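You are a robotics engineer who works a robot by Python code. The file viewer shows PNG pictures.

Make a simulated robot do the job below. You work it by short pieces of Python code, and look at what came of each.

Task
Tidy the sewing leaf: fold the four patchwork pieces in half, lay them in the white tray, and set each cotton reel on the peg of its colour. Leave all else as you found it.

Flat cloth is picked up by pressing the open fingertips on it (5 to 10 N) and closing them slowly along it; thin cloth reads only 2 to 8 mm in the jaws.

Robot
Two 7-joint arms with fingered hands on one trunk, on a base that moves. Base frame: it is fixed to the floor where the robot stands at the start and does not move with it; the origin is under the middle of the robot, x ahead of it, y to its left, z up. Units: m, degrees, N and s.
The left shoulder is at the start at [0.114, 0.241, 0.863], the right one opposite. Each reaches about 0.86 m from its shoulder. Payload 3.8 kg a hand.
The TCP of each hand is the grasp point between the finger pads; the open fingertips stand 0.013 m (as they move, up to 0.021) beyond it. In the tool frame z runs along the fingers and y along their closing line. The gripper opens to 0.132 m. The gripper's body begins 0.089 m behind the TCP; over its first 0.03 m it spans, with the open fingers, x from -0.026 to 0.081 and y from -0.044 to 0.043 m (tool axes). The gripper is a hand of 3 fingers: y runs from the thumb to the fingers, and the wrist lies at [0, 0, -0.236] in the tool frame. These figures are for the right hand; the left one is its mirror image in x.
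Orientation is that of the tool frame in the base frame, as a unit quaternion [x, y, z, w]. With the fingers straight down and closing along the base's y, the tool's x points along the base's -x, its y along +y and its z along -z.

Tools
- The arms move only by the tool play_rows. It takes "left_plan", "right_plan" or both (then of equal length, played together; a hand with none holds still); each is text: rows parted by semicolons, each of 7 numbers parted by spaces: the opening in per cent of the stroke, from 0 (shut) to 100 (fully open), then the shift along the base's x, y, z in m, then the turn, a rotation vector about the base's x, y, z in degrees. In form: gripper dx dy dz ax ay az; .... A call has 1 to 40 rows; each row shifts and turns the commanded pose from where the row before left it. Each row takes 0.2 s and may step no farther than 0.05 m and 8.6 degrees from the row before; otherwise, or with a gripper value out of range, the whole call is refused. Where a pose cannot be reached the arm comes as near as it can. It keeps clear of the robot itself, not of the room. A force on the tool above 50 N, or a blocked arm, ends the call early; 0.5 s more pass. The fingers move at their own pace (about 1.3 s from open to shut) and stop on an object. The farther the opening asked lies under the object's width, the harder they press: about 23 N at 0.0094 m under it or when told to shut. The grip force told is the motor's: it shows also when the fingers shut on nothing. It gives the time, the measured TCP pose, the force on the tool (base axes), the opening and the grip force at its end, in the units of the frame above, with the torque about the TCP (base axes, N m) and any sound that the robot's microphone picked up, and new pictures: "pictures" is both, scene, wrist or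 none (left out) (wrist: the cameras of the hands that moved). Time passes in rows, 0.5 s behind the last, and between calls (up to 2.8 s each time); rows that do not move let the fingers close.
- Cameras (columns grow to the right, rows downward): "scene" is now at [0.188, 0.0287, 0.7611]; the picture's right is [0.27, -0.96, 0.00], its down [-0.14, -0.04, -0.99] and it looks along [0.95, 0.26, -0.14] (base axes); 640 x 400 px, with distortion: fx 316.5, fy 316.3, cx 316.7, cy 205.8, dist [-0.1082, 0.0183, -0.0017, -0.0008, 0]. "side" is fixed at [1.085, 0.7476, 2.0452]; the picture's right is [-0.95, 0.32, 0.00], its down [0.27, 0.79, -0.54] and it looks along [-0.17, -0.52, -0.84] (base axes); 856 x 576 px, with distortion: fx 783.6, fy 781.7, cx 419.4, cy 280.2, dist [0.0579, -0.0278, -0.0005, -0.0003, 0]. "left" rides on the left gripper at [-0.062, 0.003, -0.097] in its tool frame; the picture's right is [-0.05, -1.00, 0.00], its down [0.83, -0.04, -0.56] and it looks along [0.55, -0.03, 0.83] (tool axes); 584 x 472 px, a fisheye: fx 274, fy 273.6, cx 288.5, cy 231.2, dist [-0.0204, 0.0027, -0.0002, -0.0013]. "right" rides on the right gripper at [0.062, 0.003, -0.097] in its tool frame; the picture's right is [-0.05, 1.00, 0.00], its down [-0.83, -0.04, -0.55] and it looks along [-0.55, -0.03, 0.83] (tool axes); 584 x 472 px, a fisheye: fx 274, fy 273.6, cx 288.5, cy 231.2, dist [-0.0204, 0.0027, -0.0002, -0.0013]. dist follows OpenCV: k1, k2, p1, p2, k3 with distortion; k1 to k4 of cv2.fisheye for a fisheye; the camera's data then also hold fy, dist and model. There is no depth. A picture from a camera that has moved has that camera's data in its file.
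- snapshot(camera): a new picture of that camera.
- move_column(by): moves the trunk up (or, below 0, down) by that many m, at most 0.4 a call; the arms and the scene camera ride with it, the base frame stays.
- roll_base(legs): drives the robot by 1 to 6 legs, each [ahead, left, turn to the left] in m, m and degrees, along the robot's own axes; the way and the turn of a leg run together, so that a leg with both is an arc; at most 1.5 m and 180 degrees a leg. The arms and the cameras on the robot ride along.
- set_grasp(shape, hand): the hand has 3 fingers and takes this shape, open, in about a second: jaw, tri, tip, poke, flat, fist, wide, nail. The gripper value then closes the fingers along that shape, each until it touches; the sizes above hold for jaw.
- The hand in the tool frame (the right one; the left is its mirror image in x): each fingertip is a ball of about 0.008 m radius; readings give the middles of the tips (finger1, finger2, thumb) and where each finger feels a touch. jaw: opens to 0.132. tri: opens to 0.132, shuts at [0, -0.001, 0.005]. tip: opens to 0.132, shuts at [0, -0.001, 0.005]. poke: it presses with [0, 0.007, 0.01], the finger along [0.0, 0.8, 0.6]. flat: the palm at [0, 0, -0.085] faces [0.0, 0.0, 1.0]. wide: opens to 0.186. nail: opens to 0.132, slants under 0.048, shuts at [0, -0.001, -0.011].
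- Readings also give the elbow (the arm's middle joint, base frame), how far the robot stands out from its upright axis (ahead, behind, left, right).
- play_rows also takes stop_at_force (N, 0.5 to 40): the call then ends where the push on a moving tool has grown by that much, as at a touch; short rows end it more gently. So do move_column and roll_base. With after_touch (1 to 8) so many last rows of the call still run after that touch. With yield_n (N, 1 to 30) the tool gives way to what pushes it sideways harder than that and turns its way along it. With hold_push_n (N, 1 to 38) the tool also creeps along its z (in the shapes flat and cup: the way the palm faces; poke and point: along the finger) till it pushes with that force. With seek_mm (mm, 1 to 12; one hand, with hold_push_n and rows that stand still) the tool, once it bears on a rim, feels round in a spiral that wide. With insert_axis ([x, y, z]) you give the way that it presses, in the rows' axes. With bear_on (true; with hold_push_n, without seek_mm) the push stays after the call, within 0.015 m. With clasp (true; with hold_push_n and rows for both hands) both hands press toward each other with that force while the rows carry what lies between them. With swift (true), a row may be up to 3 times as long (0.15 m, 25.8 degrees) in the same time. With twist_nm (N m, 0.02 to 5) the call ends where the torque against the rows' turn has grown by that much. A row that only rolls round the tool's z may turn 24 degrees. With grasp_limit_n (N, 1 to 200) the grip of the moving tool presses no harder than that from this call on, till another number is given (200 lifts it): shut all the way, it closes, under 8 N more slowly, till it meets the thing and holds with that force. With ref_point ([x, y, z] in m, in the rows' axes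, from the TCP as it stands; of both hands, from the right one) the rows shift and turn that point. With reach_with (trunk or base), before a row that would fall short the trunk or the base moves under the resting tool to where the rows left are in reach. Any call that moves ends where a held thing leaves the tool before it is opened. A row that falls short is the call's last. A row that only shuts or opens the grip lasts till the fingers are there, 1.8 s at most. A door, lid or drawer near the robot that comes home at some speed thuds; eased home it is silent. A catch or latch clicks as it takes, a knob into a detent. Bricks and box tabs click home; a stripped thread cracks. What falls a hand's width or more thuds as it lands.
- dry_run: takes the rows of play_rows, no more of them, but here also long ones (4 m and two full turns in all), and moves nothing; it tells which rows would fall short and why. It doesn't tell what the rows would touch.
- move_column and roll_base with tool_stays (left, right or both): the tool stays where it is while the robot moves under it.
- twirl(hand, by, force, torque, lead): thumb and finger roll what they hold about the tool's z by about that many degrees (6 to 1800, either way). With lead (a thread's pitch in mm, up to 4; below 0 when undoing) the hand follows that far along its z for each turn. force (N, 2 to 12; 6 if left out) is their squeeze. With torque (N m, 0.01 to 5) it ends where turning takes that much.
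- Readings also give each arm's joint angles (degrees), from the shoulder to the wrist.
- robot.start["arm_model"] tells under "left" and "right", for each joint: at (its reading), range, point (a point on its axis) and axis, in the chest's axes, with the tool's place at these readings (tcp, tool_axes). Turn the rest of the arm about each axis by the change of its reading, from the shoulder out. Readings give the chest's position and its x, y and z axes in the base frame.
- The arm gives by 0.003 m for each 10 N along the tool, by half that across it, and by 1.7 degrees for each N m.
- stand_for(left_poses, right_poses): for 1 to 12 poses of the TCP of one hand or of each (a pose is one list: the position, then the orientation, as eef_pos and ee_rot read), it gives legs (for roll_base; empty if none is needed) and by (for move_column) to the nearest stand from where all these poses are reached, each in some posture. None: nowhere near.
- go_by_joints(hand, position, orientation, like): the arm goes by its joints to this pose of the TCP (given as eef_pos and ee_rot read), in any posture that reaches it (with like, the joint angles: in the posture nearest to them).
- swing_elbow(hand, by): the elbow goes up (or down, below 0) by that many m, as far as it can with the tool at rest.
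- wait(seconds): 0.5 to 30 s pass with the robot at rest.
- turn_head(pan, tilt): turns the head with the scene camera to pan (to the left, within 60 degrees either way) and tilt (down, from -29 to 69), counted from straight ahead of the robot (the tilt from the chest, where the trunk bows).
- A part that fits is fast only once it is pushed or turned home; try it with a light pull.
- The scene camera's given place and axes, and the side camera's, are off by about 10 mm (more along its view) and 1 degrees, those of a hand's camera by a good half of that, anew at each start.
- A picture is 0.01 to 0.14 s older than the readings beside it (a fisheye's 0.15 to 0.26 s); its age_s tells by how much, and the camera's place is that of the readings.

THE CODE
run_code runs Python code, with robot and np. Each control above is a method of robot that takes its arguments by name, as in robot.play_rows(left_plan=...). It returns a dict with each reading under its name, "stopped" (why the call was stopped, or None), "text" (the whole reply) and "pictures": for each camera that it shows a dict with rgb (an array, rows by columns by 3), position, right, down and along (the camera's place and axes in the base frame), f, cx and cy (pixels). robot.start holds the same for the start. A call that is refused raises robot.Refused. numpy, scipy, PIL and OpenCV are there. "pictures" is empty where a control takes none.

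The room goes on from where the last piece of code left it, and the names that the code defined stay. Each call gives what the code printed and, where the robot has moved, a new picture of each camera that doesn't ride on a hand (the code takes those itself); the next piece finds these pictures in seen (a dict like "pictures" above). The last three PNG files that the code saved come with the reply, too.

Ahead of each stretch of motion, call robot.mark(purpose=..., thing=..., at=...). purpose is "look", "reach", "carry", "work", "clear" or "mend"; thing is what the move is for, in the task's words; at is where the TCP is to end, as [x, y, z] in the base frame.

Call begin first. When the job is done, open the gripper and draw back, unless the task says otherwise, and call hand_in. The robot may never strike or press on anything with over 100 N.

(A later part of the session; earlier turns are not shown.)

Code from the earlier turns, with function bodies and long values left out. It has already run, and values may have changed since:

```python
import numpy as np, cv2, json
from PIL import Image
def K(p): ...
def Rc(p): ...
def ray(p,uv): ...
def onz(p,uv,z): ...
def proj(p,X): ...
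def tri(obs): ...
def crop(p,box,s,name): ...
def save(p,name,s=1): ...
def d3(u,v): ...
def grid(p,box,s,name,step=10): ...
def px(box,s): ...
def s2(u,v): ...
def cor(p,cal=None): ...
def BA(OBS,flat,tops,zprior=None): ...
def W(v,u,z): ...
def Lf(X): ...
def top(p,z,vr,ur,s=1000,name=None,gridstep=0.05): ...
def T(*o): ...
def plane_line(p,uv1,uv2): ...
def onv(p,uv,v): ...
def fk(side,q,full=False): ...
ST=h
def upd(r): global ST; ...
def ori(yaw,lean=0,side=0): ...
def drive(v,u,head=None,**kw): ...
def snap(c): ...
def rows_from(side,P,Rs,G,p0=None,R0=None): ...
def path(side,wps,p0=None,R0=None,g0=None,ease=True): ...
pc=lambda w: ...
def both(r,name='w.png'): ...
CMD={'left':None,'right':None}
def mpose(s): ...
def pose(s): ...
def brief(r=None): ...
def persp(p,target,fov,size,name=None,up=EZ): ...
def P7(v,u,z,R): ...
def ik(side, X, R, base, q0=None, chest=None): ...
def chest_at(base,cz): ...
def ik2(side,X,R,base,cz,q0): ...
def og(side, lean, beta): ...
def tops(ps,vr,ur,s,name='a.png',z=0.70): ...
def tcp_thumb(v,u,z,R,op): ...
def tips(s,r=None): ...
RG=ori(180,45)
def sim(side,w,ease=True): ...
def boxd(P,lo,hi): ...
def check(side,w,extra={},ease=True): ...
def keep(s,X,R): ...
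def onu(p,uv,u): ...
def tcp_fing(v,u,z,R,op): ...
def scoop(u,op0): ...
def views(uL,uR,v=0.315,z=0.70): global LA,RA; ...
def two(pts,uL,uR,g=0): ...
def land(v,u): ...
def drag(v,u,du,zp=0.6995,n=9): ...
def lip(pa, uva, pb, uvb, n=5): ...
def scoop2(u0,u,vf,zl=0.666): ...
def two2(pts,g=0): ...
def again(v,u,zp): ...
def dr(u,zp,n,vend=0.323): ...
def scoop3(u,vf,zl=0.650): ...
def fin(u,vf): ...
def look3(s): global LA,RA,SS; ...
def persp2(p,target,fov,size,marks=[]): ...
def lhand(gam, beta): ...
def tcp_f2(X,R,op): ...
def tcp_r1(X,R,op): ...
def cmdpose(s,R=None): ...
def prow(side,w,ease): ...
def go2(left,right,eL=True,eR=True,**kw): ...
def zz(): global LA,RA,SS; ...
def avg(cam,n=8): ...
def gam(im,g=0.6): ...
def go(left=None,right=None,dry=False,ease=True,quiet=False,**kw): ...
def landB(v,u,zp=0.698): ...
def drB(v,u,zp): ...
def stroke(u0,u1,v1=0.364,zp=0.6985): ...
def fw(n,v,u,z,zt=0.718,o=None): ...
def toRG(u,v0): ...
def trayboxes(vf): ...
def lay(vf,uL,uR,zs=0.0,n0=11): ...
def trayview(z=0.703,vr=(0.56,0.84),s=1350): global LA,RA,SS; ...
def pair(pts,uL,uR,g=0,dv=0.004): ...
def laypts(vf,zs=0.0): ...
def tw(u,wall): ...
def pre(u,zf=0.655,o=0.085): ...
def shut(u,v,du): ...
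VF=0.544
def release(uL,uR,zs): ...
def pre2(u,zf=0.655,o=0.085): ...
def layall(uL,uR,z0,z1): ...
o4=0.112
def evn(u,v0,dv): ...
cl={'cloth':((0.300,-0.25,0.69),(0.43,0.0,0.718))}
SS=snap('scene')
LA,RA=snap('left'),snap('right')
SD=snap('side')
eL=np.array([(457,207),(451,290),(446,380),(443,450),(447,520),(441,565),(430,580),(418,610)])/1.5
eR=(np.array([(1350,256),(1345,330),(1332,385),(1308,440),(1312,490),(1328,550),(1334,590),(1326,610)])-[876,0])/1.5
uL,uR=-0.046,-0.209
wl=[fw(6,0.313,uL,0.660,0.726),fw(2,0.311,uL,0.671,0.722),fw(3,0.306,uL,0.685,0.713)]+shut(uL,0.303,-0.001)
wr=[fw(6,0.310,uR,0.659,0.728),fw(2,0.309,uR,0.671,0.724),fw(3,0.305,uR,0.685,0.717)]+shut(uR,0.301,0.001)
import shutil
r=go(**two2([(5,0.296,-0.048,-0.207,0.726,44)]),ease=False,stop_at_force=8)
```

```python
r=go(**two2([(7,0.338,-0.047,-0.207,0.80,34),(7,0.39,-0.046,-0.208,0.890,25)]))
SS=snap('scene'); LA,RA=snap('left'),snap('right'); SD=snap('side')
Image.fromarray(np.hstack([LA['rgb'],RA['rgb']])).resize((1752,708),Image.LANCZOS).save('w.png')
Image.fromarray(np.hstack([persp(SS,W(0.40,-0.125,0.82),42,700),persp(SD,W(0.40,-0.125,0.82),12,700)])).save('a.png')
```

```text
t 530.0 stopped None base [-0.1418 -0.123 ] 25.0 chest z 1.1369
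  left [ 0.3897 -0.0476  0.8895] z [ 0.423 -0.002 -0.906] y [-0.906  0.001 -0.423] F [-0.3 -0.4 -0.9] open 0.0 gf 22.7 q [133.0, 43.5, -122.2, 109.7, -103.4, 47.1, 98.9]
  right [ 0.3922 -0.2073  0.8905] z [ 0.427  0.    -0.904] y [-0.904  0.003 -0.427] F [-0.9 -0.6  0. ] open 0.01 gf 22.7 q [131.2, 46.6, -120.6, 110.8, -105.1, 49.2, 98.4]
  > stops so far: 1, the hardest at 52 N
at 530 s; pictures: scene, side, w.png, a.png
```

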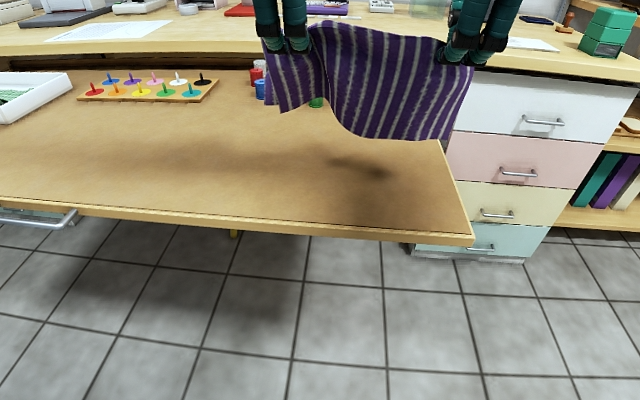

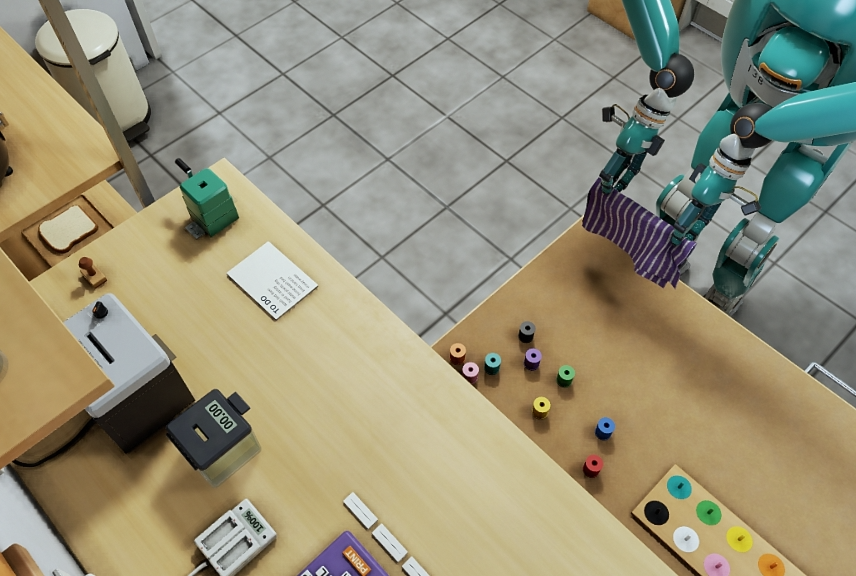

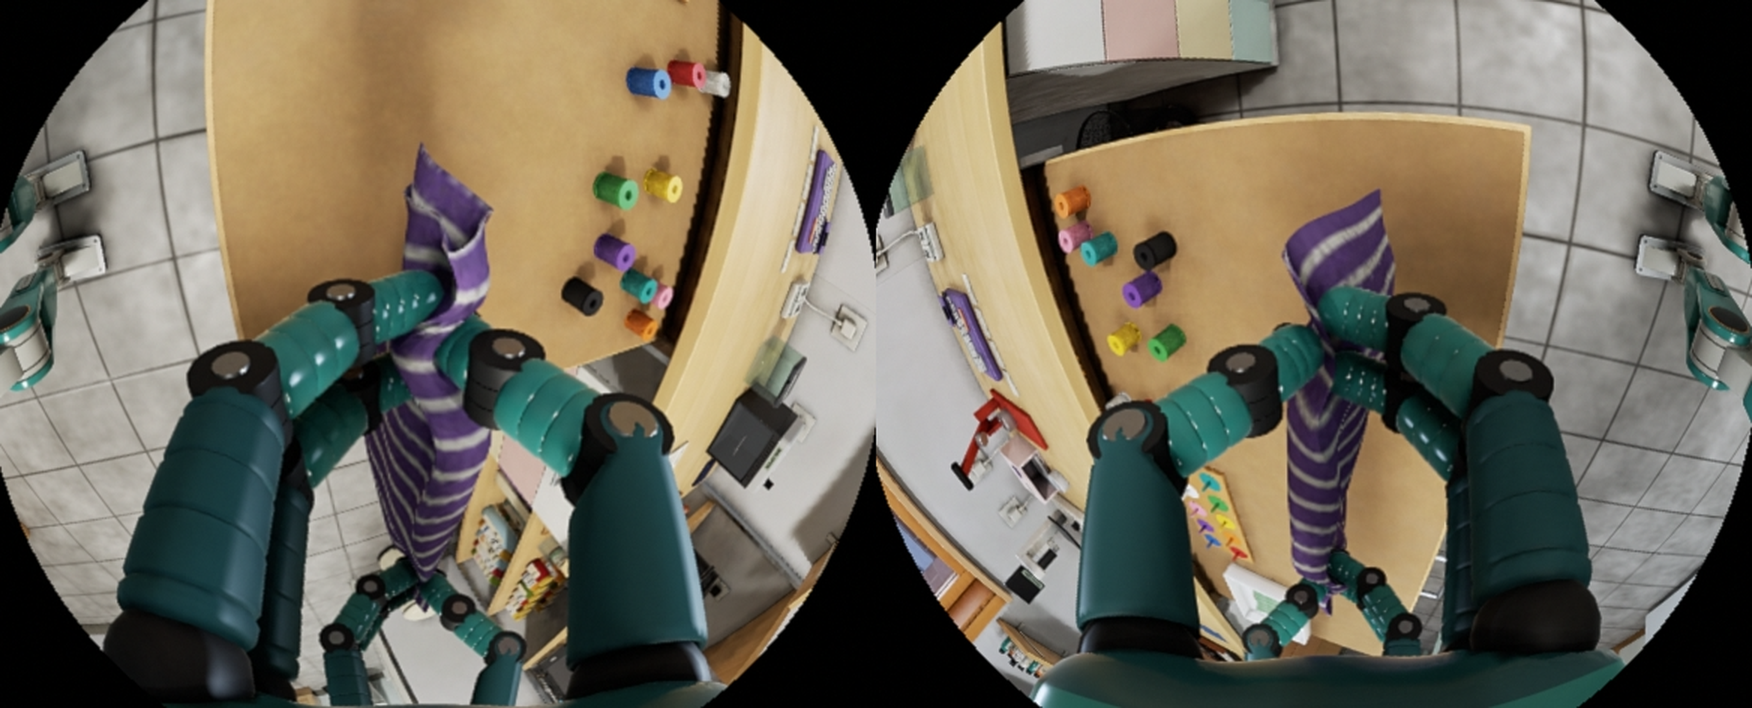

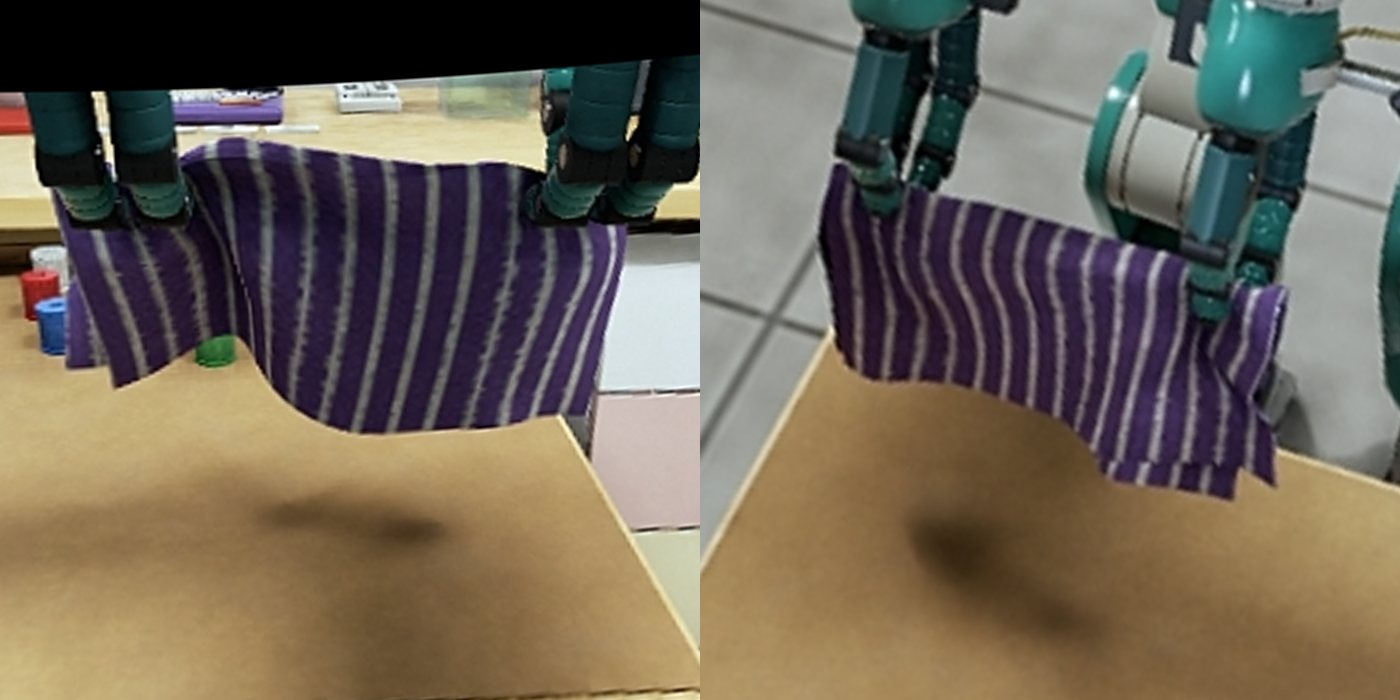

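```python
r=upd(robot.wait(seconds=0.5)) if False else None
brief()
robot.mark(purpose='carry',thing='purple patchwork piece',at=list(W(0.593,0.650,0.740)))
r=drive(-0.012,0.735); CMD.update(left=None,right=None); brief()
trayview(0.714,(0.50,0.78))
```

```text
t 530.0 stopped None base [-0.1418 -0.123 ] 25.0 chest z 1.1369
  left [ 0.3897 -0.0476  0.8895] z [ 0.423 -0.002 -0.906] y [-0.906  0.001 -0.423] F [-0.3 -0.4 -0.9] open 0.0 gf 22.7 q [133.0, 43.5, -122.2, 109.7, -103.4, 47.1, 98.9]
  right [ 0.3922 -0.2073  0.8905] z [ 0.427  0.    -0.904] y [-0.904  0.003 -0.427] F [-0.9 -0.6  0. ] open 0.01 gf 22.7 q [131.2, 46.6, -120.6, 110.8, -105.1, 49.2, 98.4]
  > stops so far: 1, the hardest at 52 N
t 538.1 stopped None base [-0.0185  0.733 ] 25.5 chest z 1.1377
  left [0.5131 0.8153 0.8889] z [ 0.423 -0.    -0.906] y [-0.906 -0.006 -0.423] F [-0.3  0.  -0.6] open 0.0 gf 23.0 q [133.0, 43.5, -122.3, 109.7, -103.5, 47.1, 98.9]
  right [0.5161 0.6543 0.8907] z [ 0.426  0.003 -0.905] y [-0.905 -0.004 -0.426] F [1.  0.4 1. ] open 0.0095 gf 23.0 q [131.2, 46.6, -120.6, 110.8, -105.1, 49.2, 98.5]
  > stops so far: 1, the hardest at 52 N
at 538 s; pictures: scene, side, w.png, a.png
```

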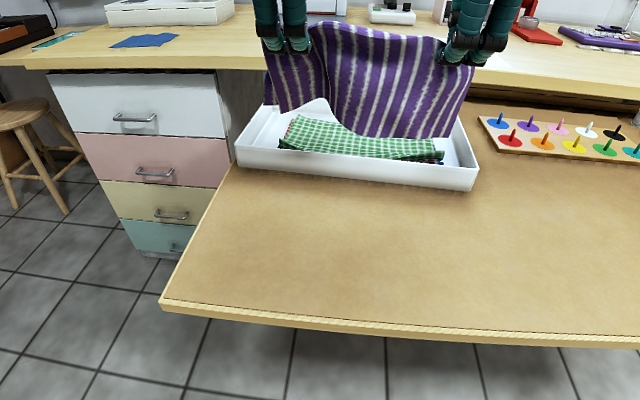

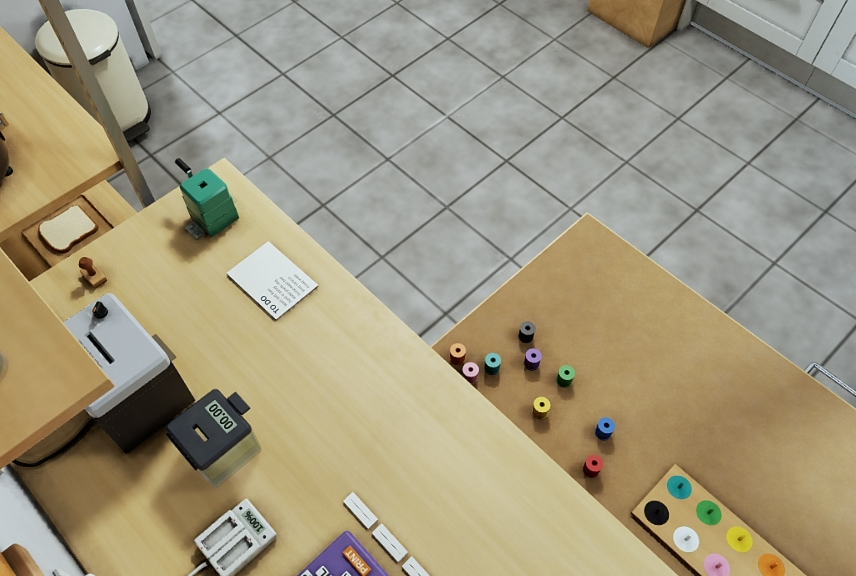

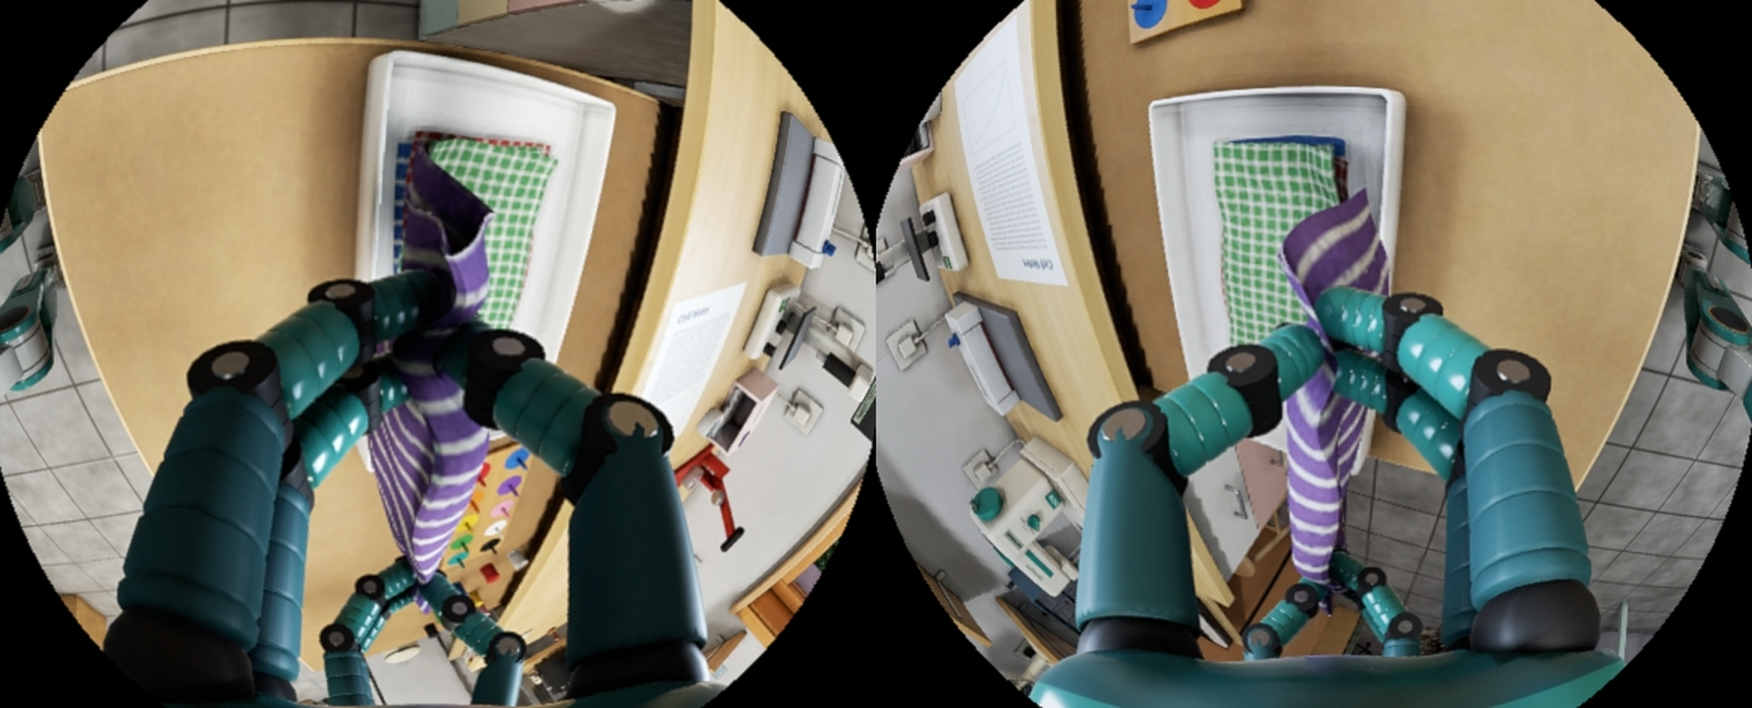

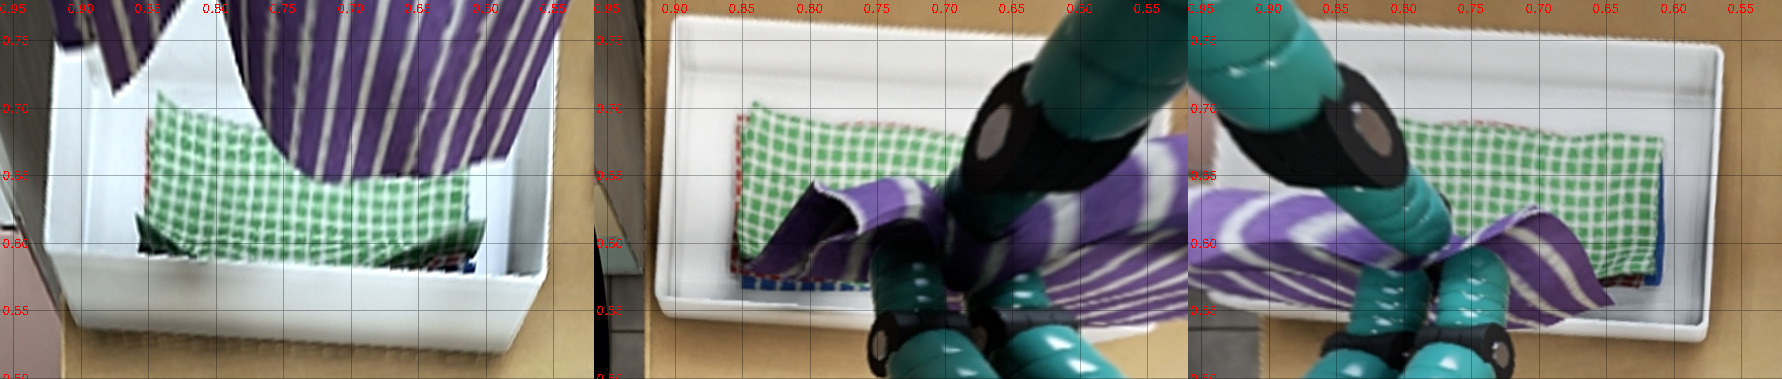

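```python
uL,uR=0.813,0.651
d=layall(uL,uR,0.008,0.013)
pl=[(7,0.622,0.886,32),(6,0.686,0.846,39),(3,0.686,0.828,38),(3,0.677,0.812,33),(4,0.650,0.784,21),(4,0.623,0.757,11),(4,0.605,0.742,6),(1,0.605,0.741,6)]
d['left']=[(n,(v,uL,z),ori(180,le),0) for n,v,z,le in pl]
for s in d: check(s,d[s],trayboxes(VF))
r=go(**d,dry=True)
if 'every row' in r['text']:
    r=go(**d); trayview(0.716,(0.50,0.78))
```

```text
left rows 32 max step 0.021 3.3 {('fing', 'front'): (0.0173, 31)}
right rows 32 max step 0.021 3.3 {('fing', 'front'): (0.0055, 31)}
DRY every row is in reach
t 544.9 stopped None base [-0.0186  0.7329] 25.5 chest z 1.1381
  left [0.6044 0.812  0.7408] z [ 0.102 -0.004 -0.995] y [-0.995  0.004 -0.102] F [-0.5 -0.1 -0.5] open 0.0 gf 22.6 q [103.3, 24.6, -108.6, 50.2, -72.7, 56.6, 43.8]
  right [0.5939 0.6495 0.7394] z [ 0.107 -0.    -0.994] y [-0.994 -0.001 -0.107] F [0.5 0.1 1. ] open 0.007 gf 23.1 q [103.9, 30.2, -109.7, 59.6, -76.2, 54.1, 50.1]
  > stops so far: 1, the hardest at 52 N
at 545 s; pictures: scene, side, w.png, a.png
```

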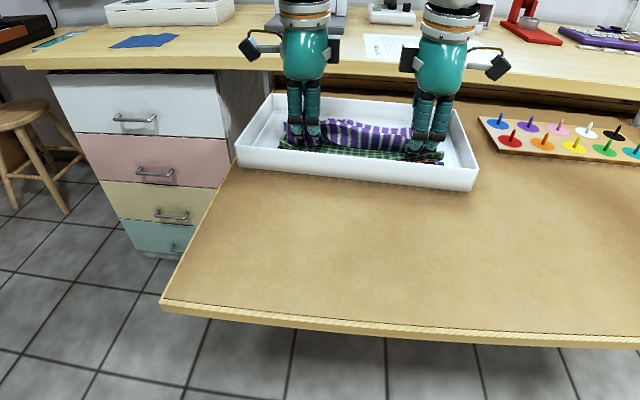

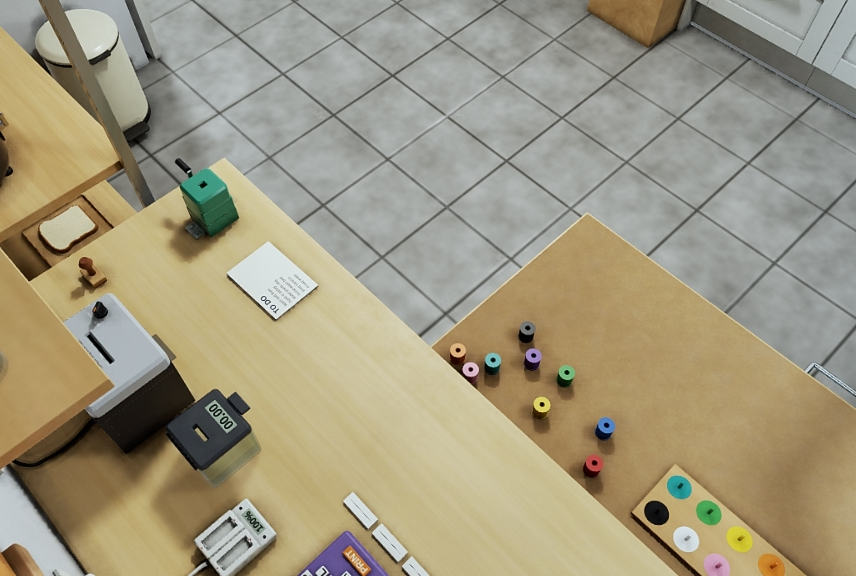

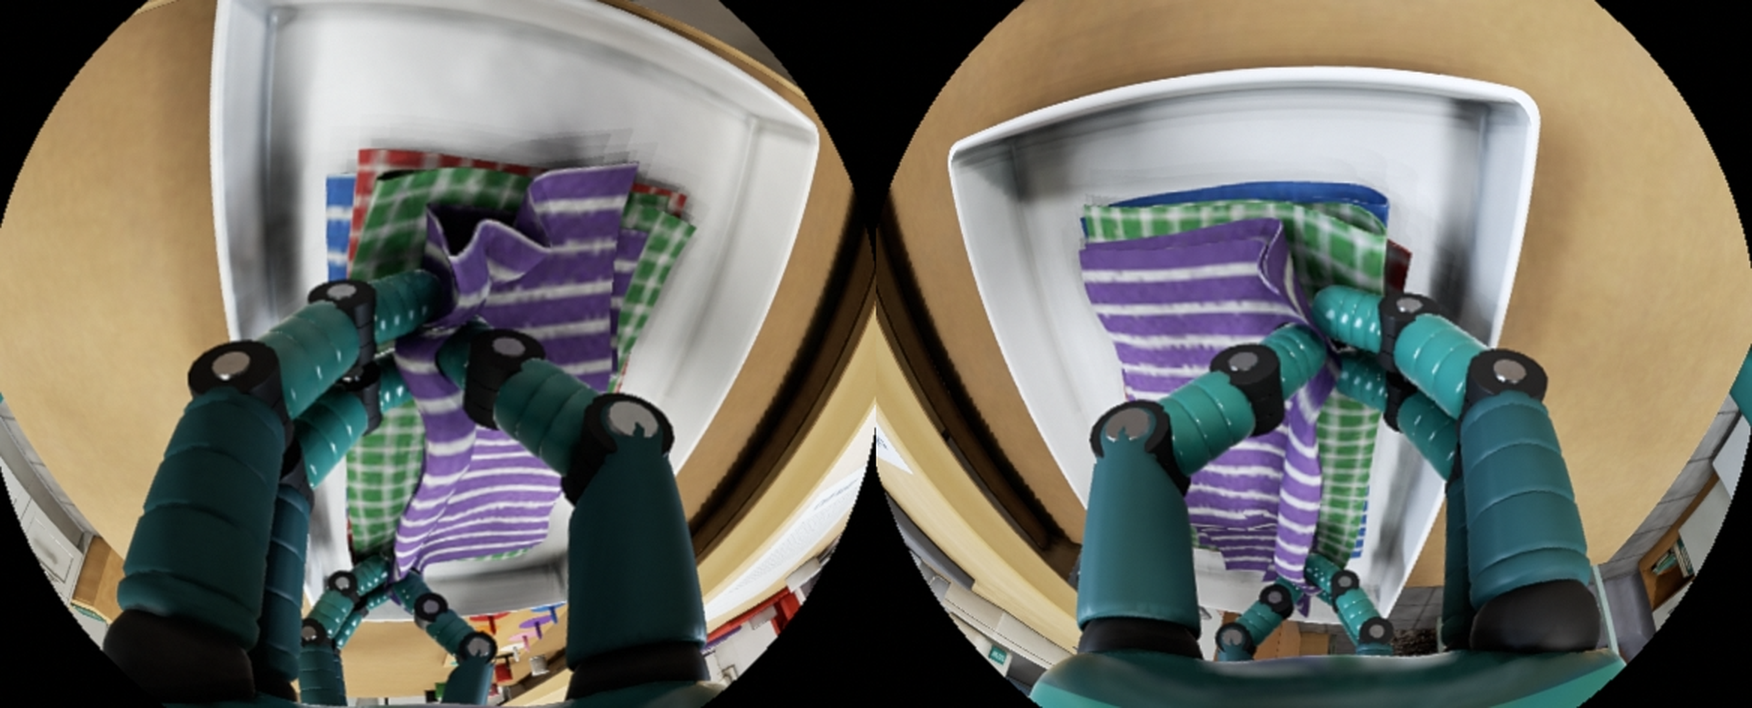

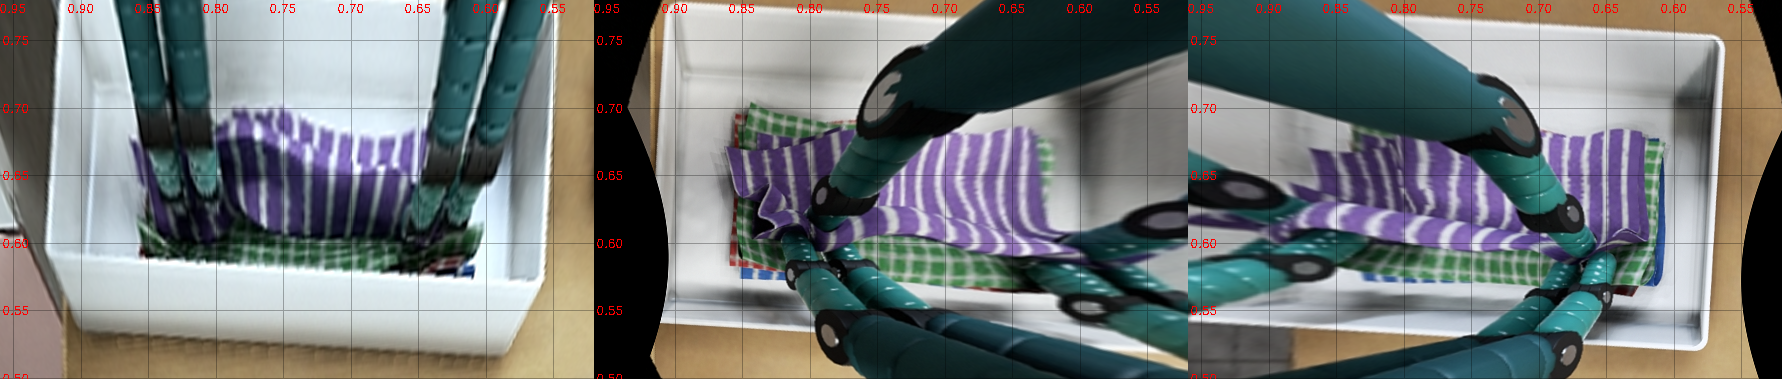

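```python
wl=[(3,(0.599,uL,0.745),ori(180,18),0),(4,(0.601,uL,0.752),ori(180,18),22),(2,(0.592,uL,0.768),ori(180,18),22),(4,(0.572,uL,0.798),ori(180,12),22)]
wr=[(3,(0.592,uR,0.743),ori(180,12),0),(4,(0.595,uR,0.751),ori(180,12),22),(2,(0.589,uR,0.767),ori(180,12),22),(4,(0.568,uR,0.798),ori(180,12),22)]
check('left',wl,trayboxes(VF)); check('right',wr,trayboxes(VF))
robot.mark(purpose='clear',thing='purple patchwork piece',at=list(W(0.568,uR,0.798)))
r=go(left=wl,right=wr); trayview(0.716,(0.50,0.78))
```

```text
left rows 13 max step 0.012 5.8 {('fing', 'front'): (0.0049, 6)}
right rows 13 max step 0.012 2.9 {('fing', 'front'): (0.0021, 4)}
t 548.2 stopped None base [-0.0186  0.7329] 25.5 chest z 1.1379
  left [0.572  0.8126 0.8002] z [ 0.211 -0.001 -0.977] y [-0.977  0.    -0.211] F [-0.1 -1.6  0.2] open 0.0283 gf 0.0 q [115.8, 34.5, -116.6, 78.0, -80.4, 48.2, 64.5]
  right [0.5688 0.6493 0.7983] z [ 0.207  0.001 -0.978] y [-0.978  0.002 -0.207] F [ 0.5 -0.8  0. ] open 0.0295 gf 0.1 q [114.9, 38.4, -115.6, 81.7, -83.7, 48.6, 67.2]
  > stops so far: 1, the hardest at 52 N
at 548 s; pictures: scene, side, w.png, a.png
```

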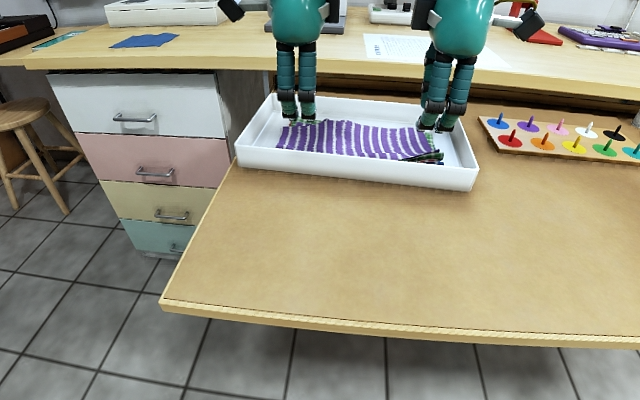

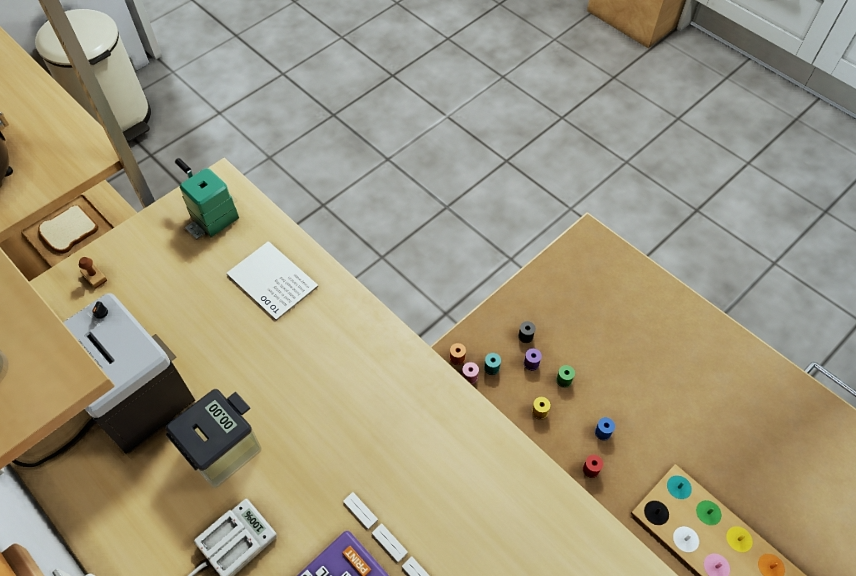

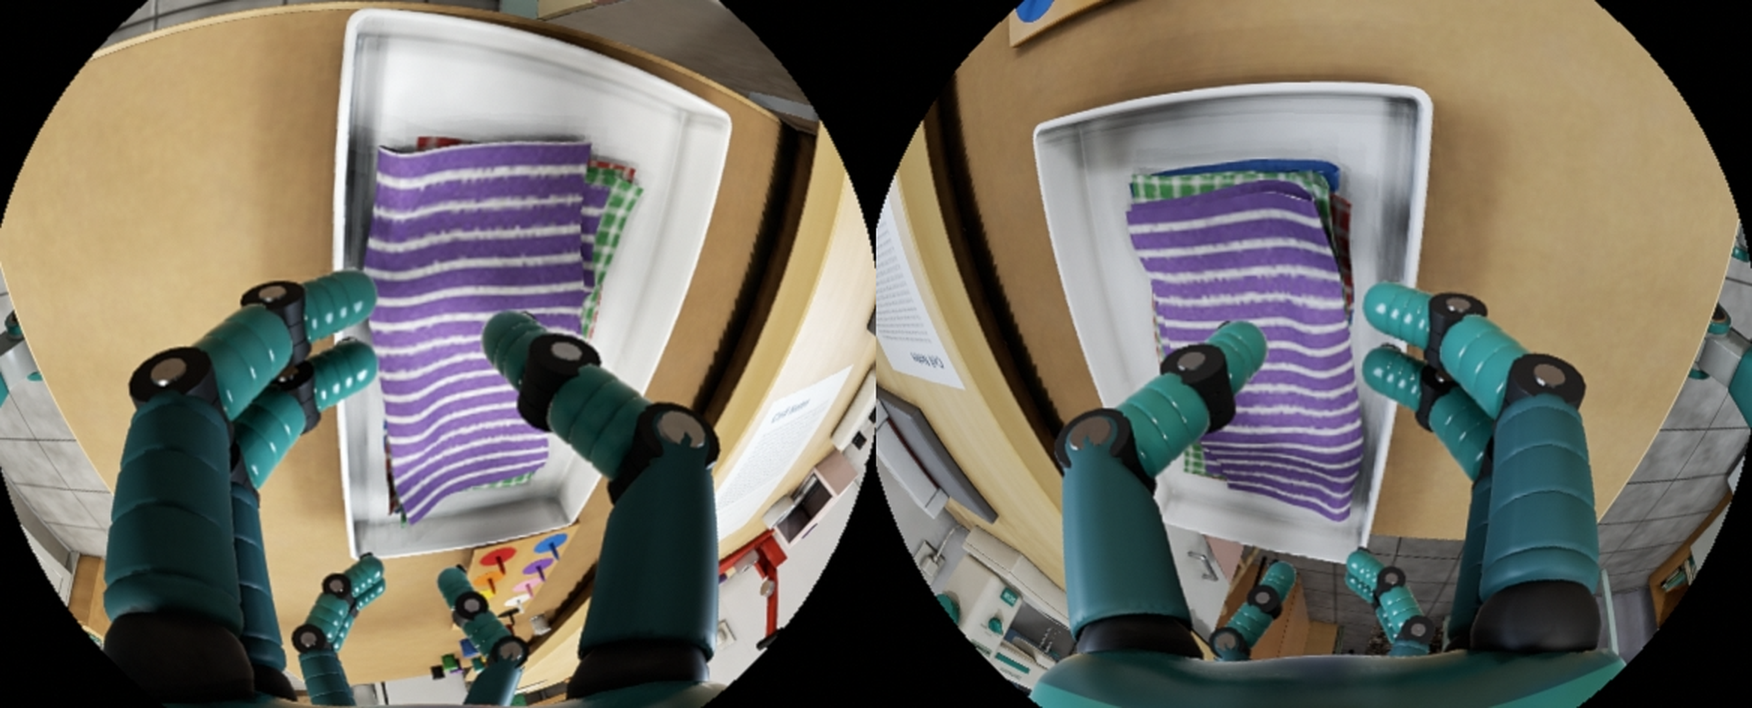

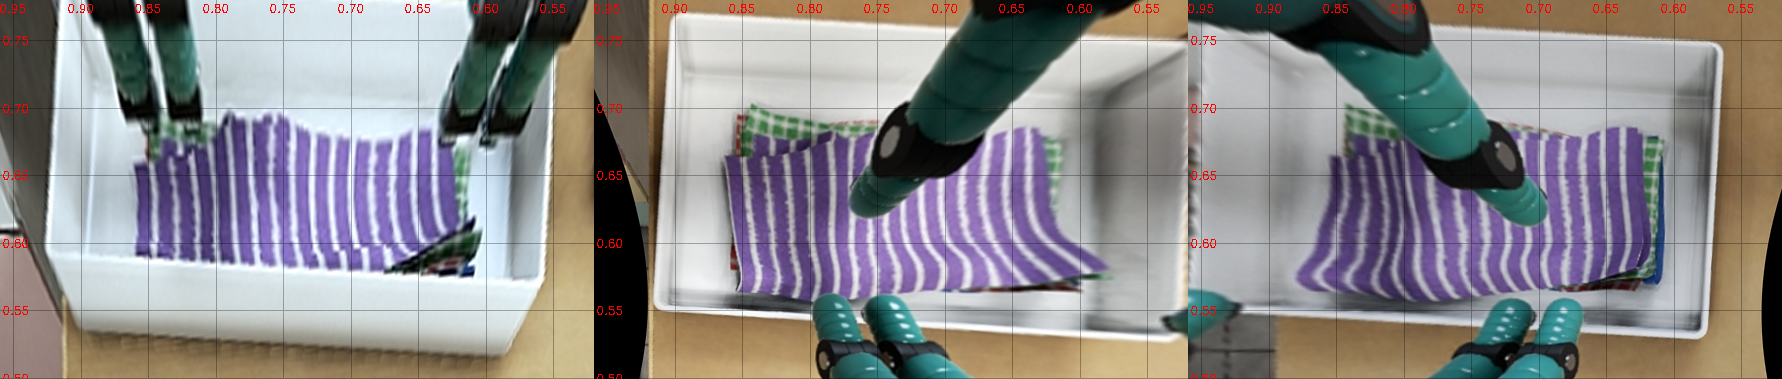

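```python
import inspect
SD=avg('side',6); SS=avg('scene',6)
Image.fromarray(SD['rgb']).save('a.png'); Image.fromarray(SS['rgb']).save('b.png')
top(SD,0.73,(0.55,0.9),(-0.3,0.55),1400,'c.png')
```

```text
at 548 s; pictures: a.png, b.png, c.png
```

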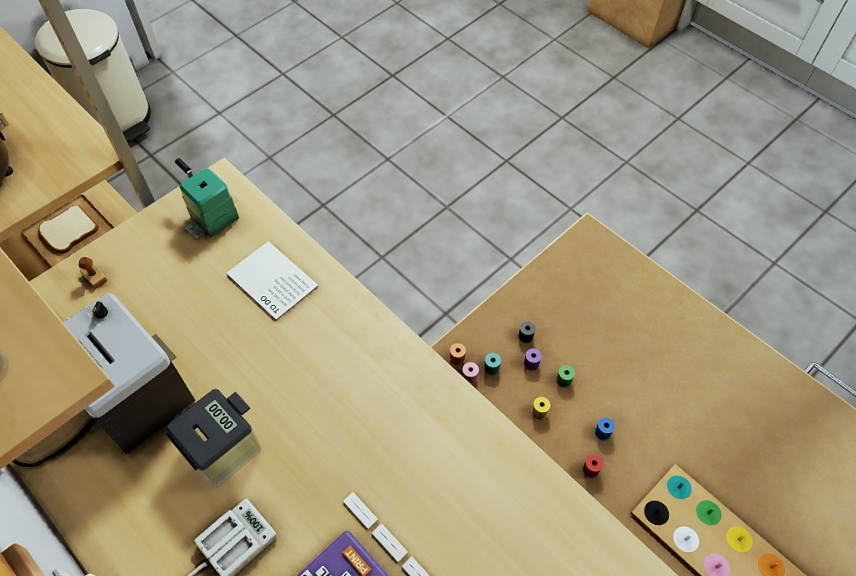

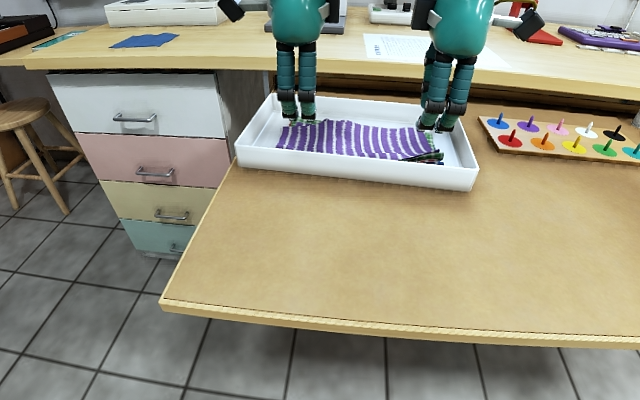

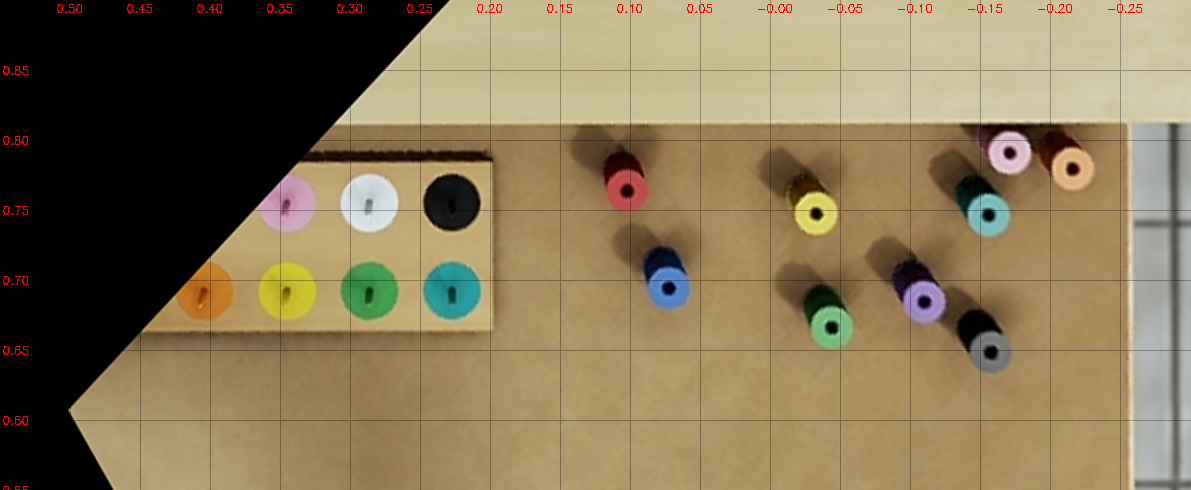

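```python
LA,RA=avg('left',4),avg('right',4)
Image.fromarray(np.hstack([LA['rgb'],RA['rgb']])).save('a.png')
tops([LA,RA],(0.5,0.8),(0.53,0.95),1500,'b.png',z=0.715)
persp(SS,W(0.62,0.73,0.72),45,900,'c.png')
brief()
```

```text
t 548.2 stopped None base [-0.0186  0.7329] 25.5 chest z 1.1379
  left [0.572  0.8126 0.8002] z [ 0.211 -0.001 -0.977] y [-0.977  0.    -0.211] F [-0.1 -1.6  0.2] open 0.0283 gf 0.0 q [115.8, 34.5, -116.6, 78.0, -80.4, 48.2, 64.5]
  right [0.5688 0.6493 0.7983] z [ 0.207  0.001 -0.978] y [-0.978  0.002 -0.207] F [ 0.5 -0.8  0. ] open 0.0295 gf 0.1 q [114.9, 38.4, -115.6, 81.7, -83.7, 48.6, 67.2]
  > stops so far: 1, the hardest at 52 N
at 548 s; pictures: a.png, b.png, c.png
```

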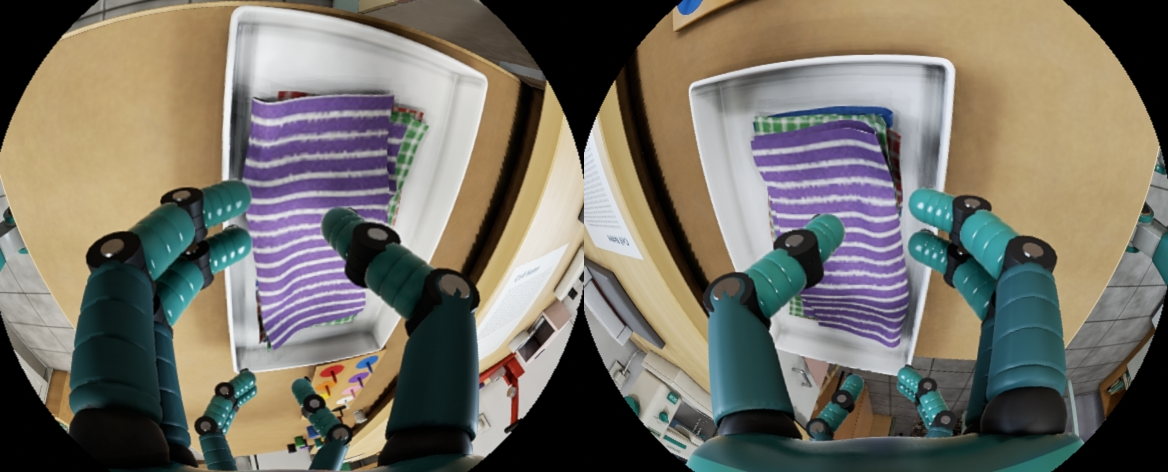

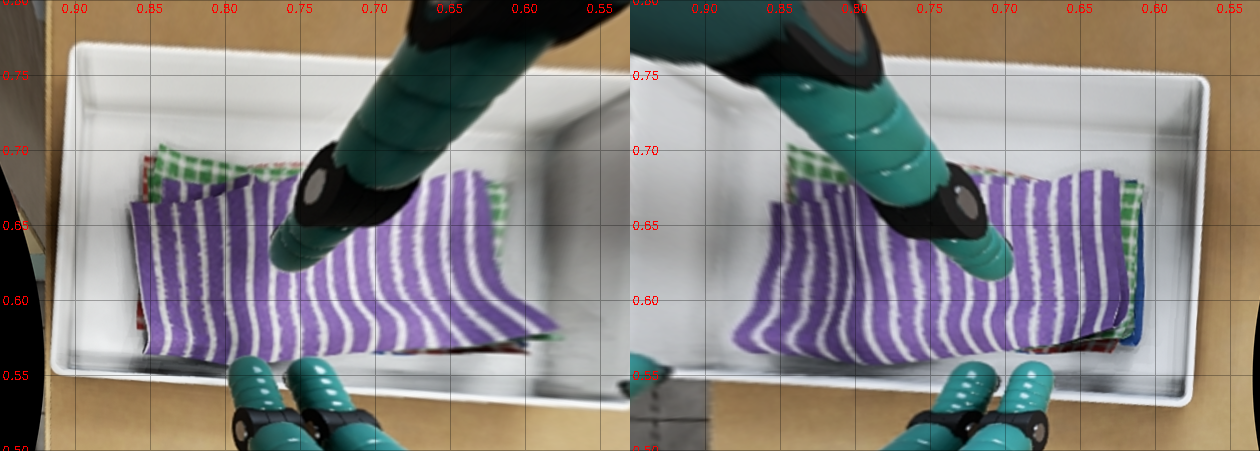

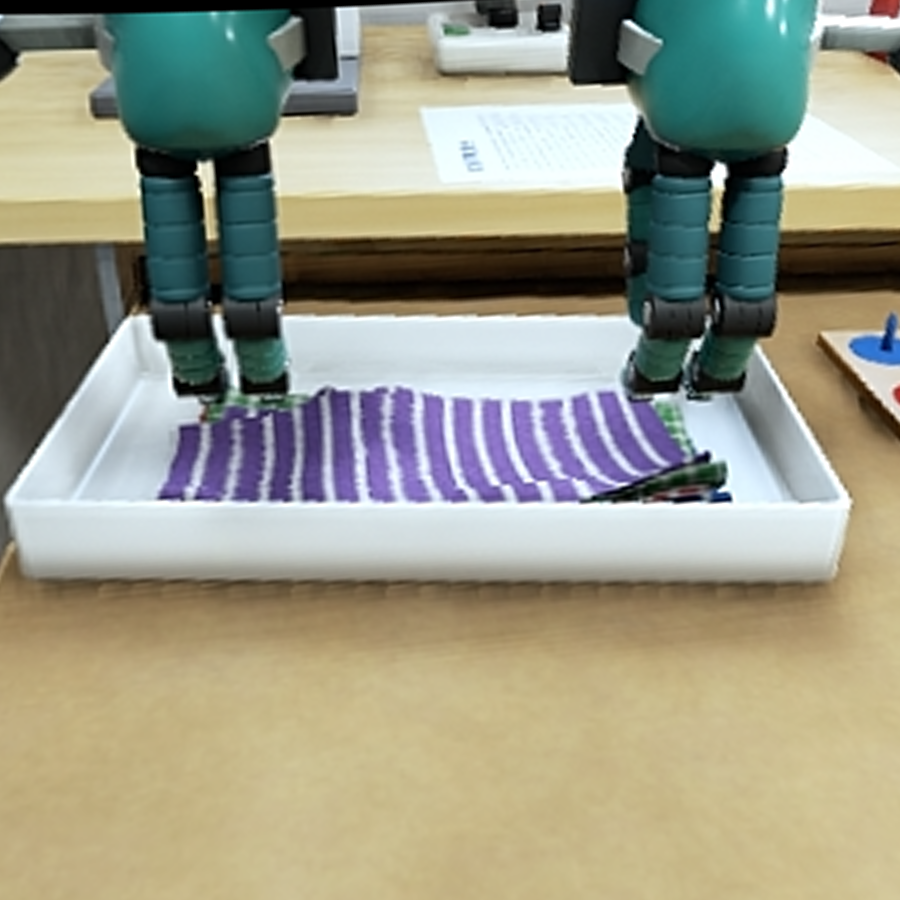

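```python
c=W(0.665,0.85,0.715)
i1,inv1=persp2(LA,c,40,640); i2,inv2=persp2(RA,c,24,640)
Image.fromarray(np.hstack([i1,i2])).save('a.png')
c=W(0.68,0.63,0.715)
i3,inv3=persp2(LA,c,24,640); i4,inv4=persp2(RA,c,40,640)
Image.fromarray(np.hstack([i3,i4])).save('b.png')
print(tips('left'))
```

```text
[[0.5513 0.8244 0.7901]
 [0.5505 0.8001 0.7901]
 [0.5961 0.813  0.8008]]
at 548 s; pictures: a.png, b.png
```

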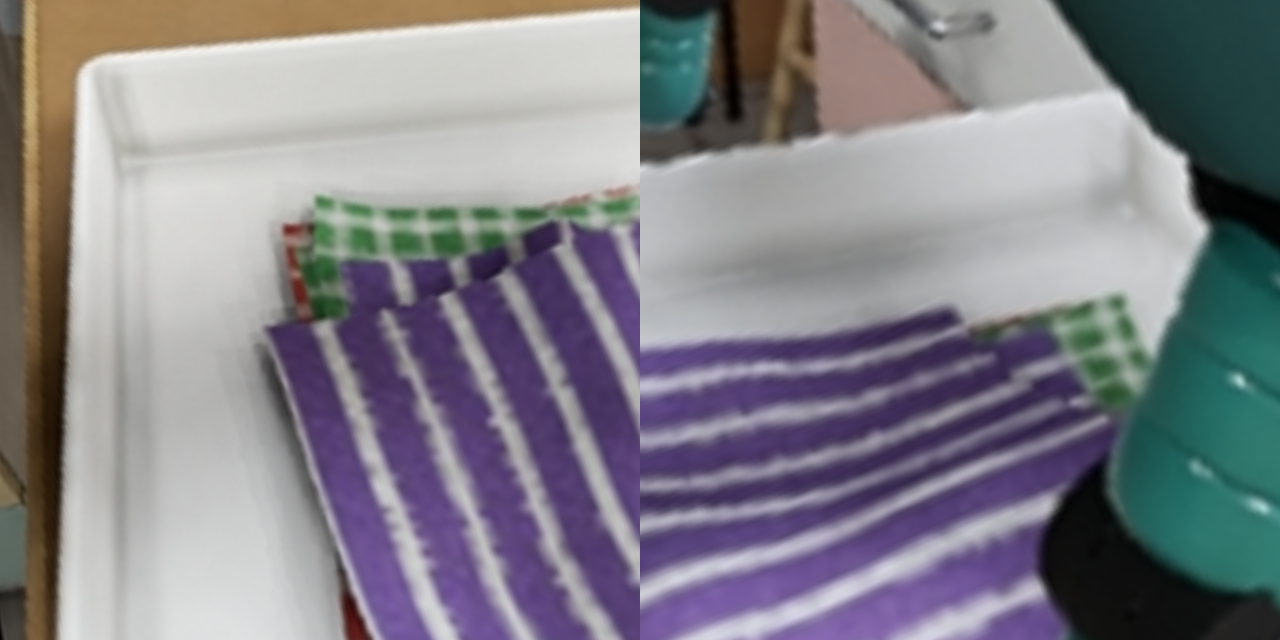

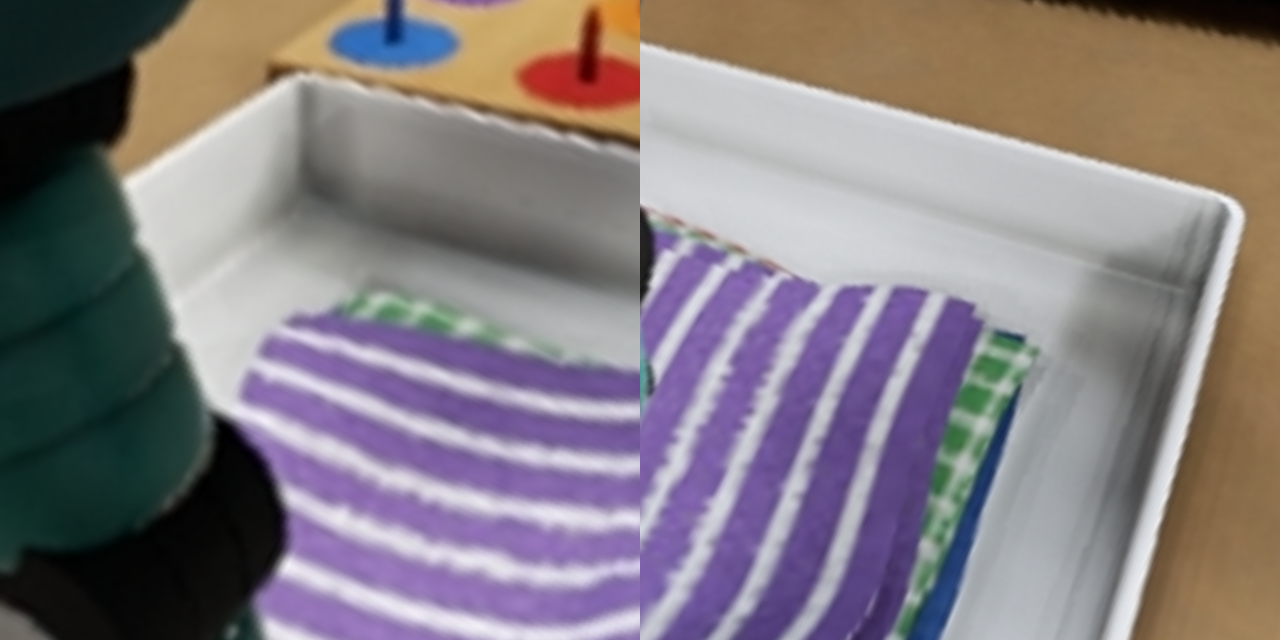

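```python
print('bottom',T((LA,inv1(343,263)),(RA,inv2(1050-640,331))))
print('top',T((LA,inv1(264,328)),(RA,inv2(1118-640,420))))
print('ridge',T((LA,inv1(560,220)),(RA,inv2(953-640,307))))
print('green',T((LA,inv1(316,196)),(RA,inv2(1123-640,293))))
print('right top',T((LA,inv3(300,318)),(RA,inv4(975-640,303))))
```

```text
bottom (array([0.6831, 0.8405, 0.7125]), [array([0.3, 0.1]), array([ 0.2, -0.1])])
top (array([0.7092, 0.8604, 0.6615]), [array([7.2, 1.9]), array([ 4.8, -1.1])])
ridge (array([0.6471, 0.8037, 0.7535]), [array([-8.7, -2. ]), array([-5.5,  2. ])])
green (array([0.7039, 0.8436, 0.7158]), [array([0.3, 0.1]), array([ 0.1, -0.1])])
right top (array([0.6868, 0.6283, 0.7134]), [array([0.8, 0.3]), array([ 1.1, -0.3])])
at 548 s; pictures: none, as the robot has not moved
```

```python
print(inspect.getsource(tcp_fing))
Rs_=ori(180,24)
L_=np.array(ST['left_fingertips']); fm=Lf(Rs_.apply(L_[:2].mean(0)))
tgt=np.array([0.646,0.840,0.7275])-fm; print(tgt)
w=[(5,(tgt[0]-0.012,tgt[1]-0.002,0.765),Rs_,None),(4,tuple(tgt),Rs_,None)]
check('left',w,trayboxes(VF=0.544))
go(left=w,dry=True)
```

```text
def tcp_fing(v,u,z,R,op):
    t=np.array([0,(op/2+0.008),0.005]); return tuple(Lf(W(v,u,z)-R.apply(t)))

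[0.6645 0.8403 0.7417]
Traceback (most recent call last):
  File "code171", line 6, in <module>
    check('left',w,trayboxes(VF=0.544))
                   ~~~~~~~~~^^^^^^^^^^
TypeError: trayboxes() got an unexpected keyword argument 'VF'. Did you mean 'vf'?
at 548 s; pictures: none, as the robot has not moved
```

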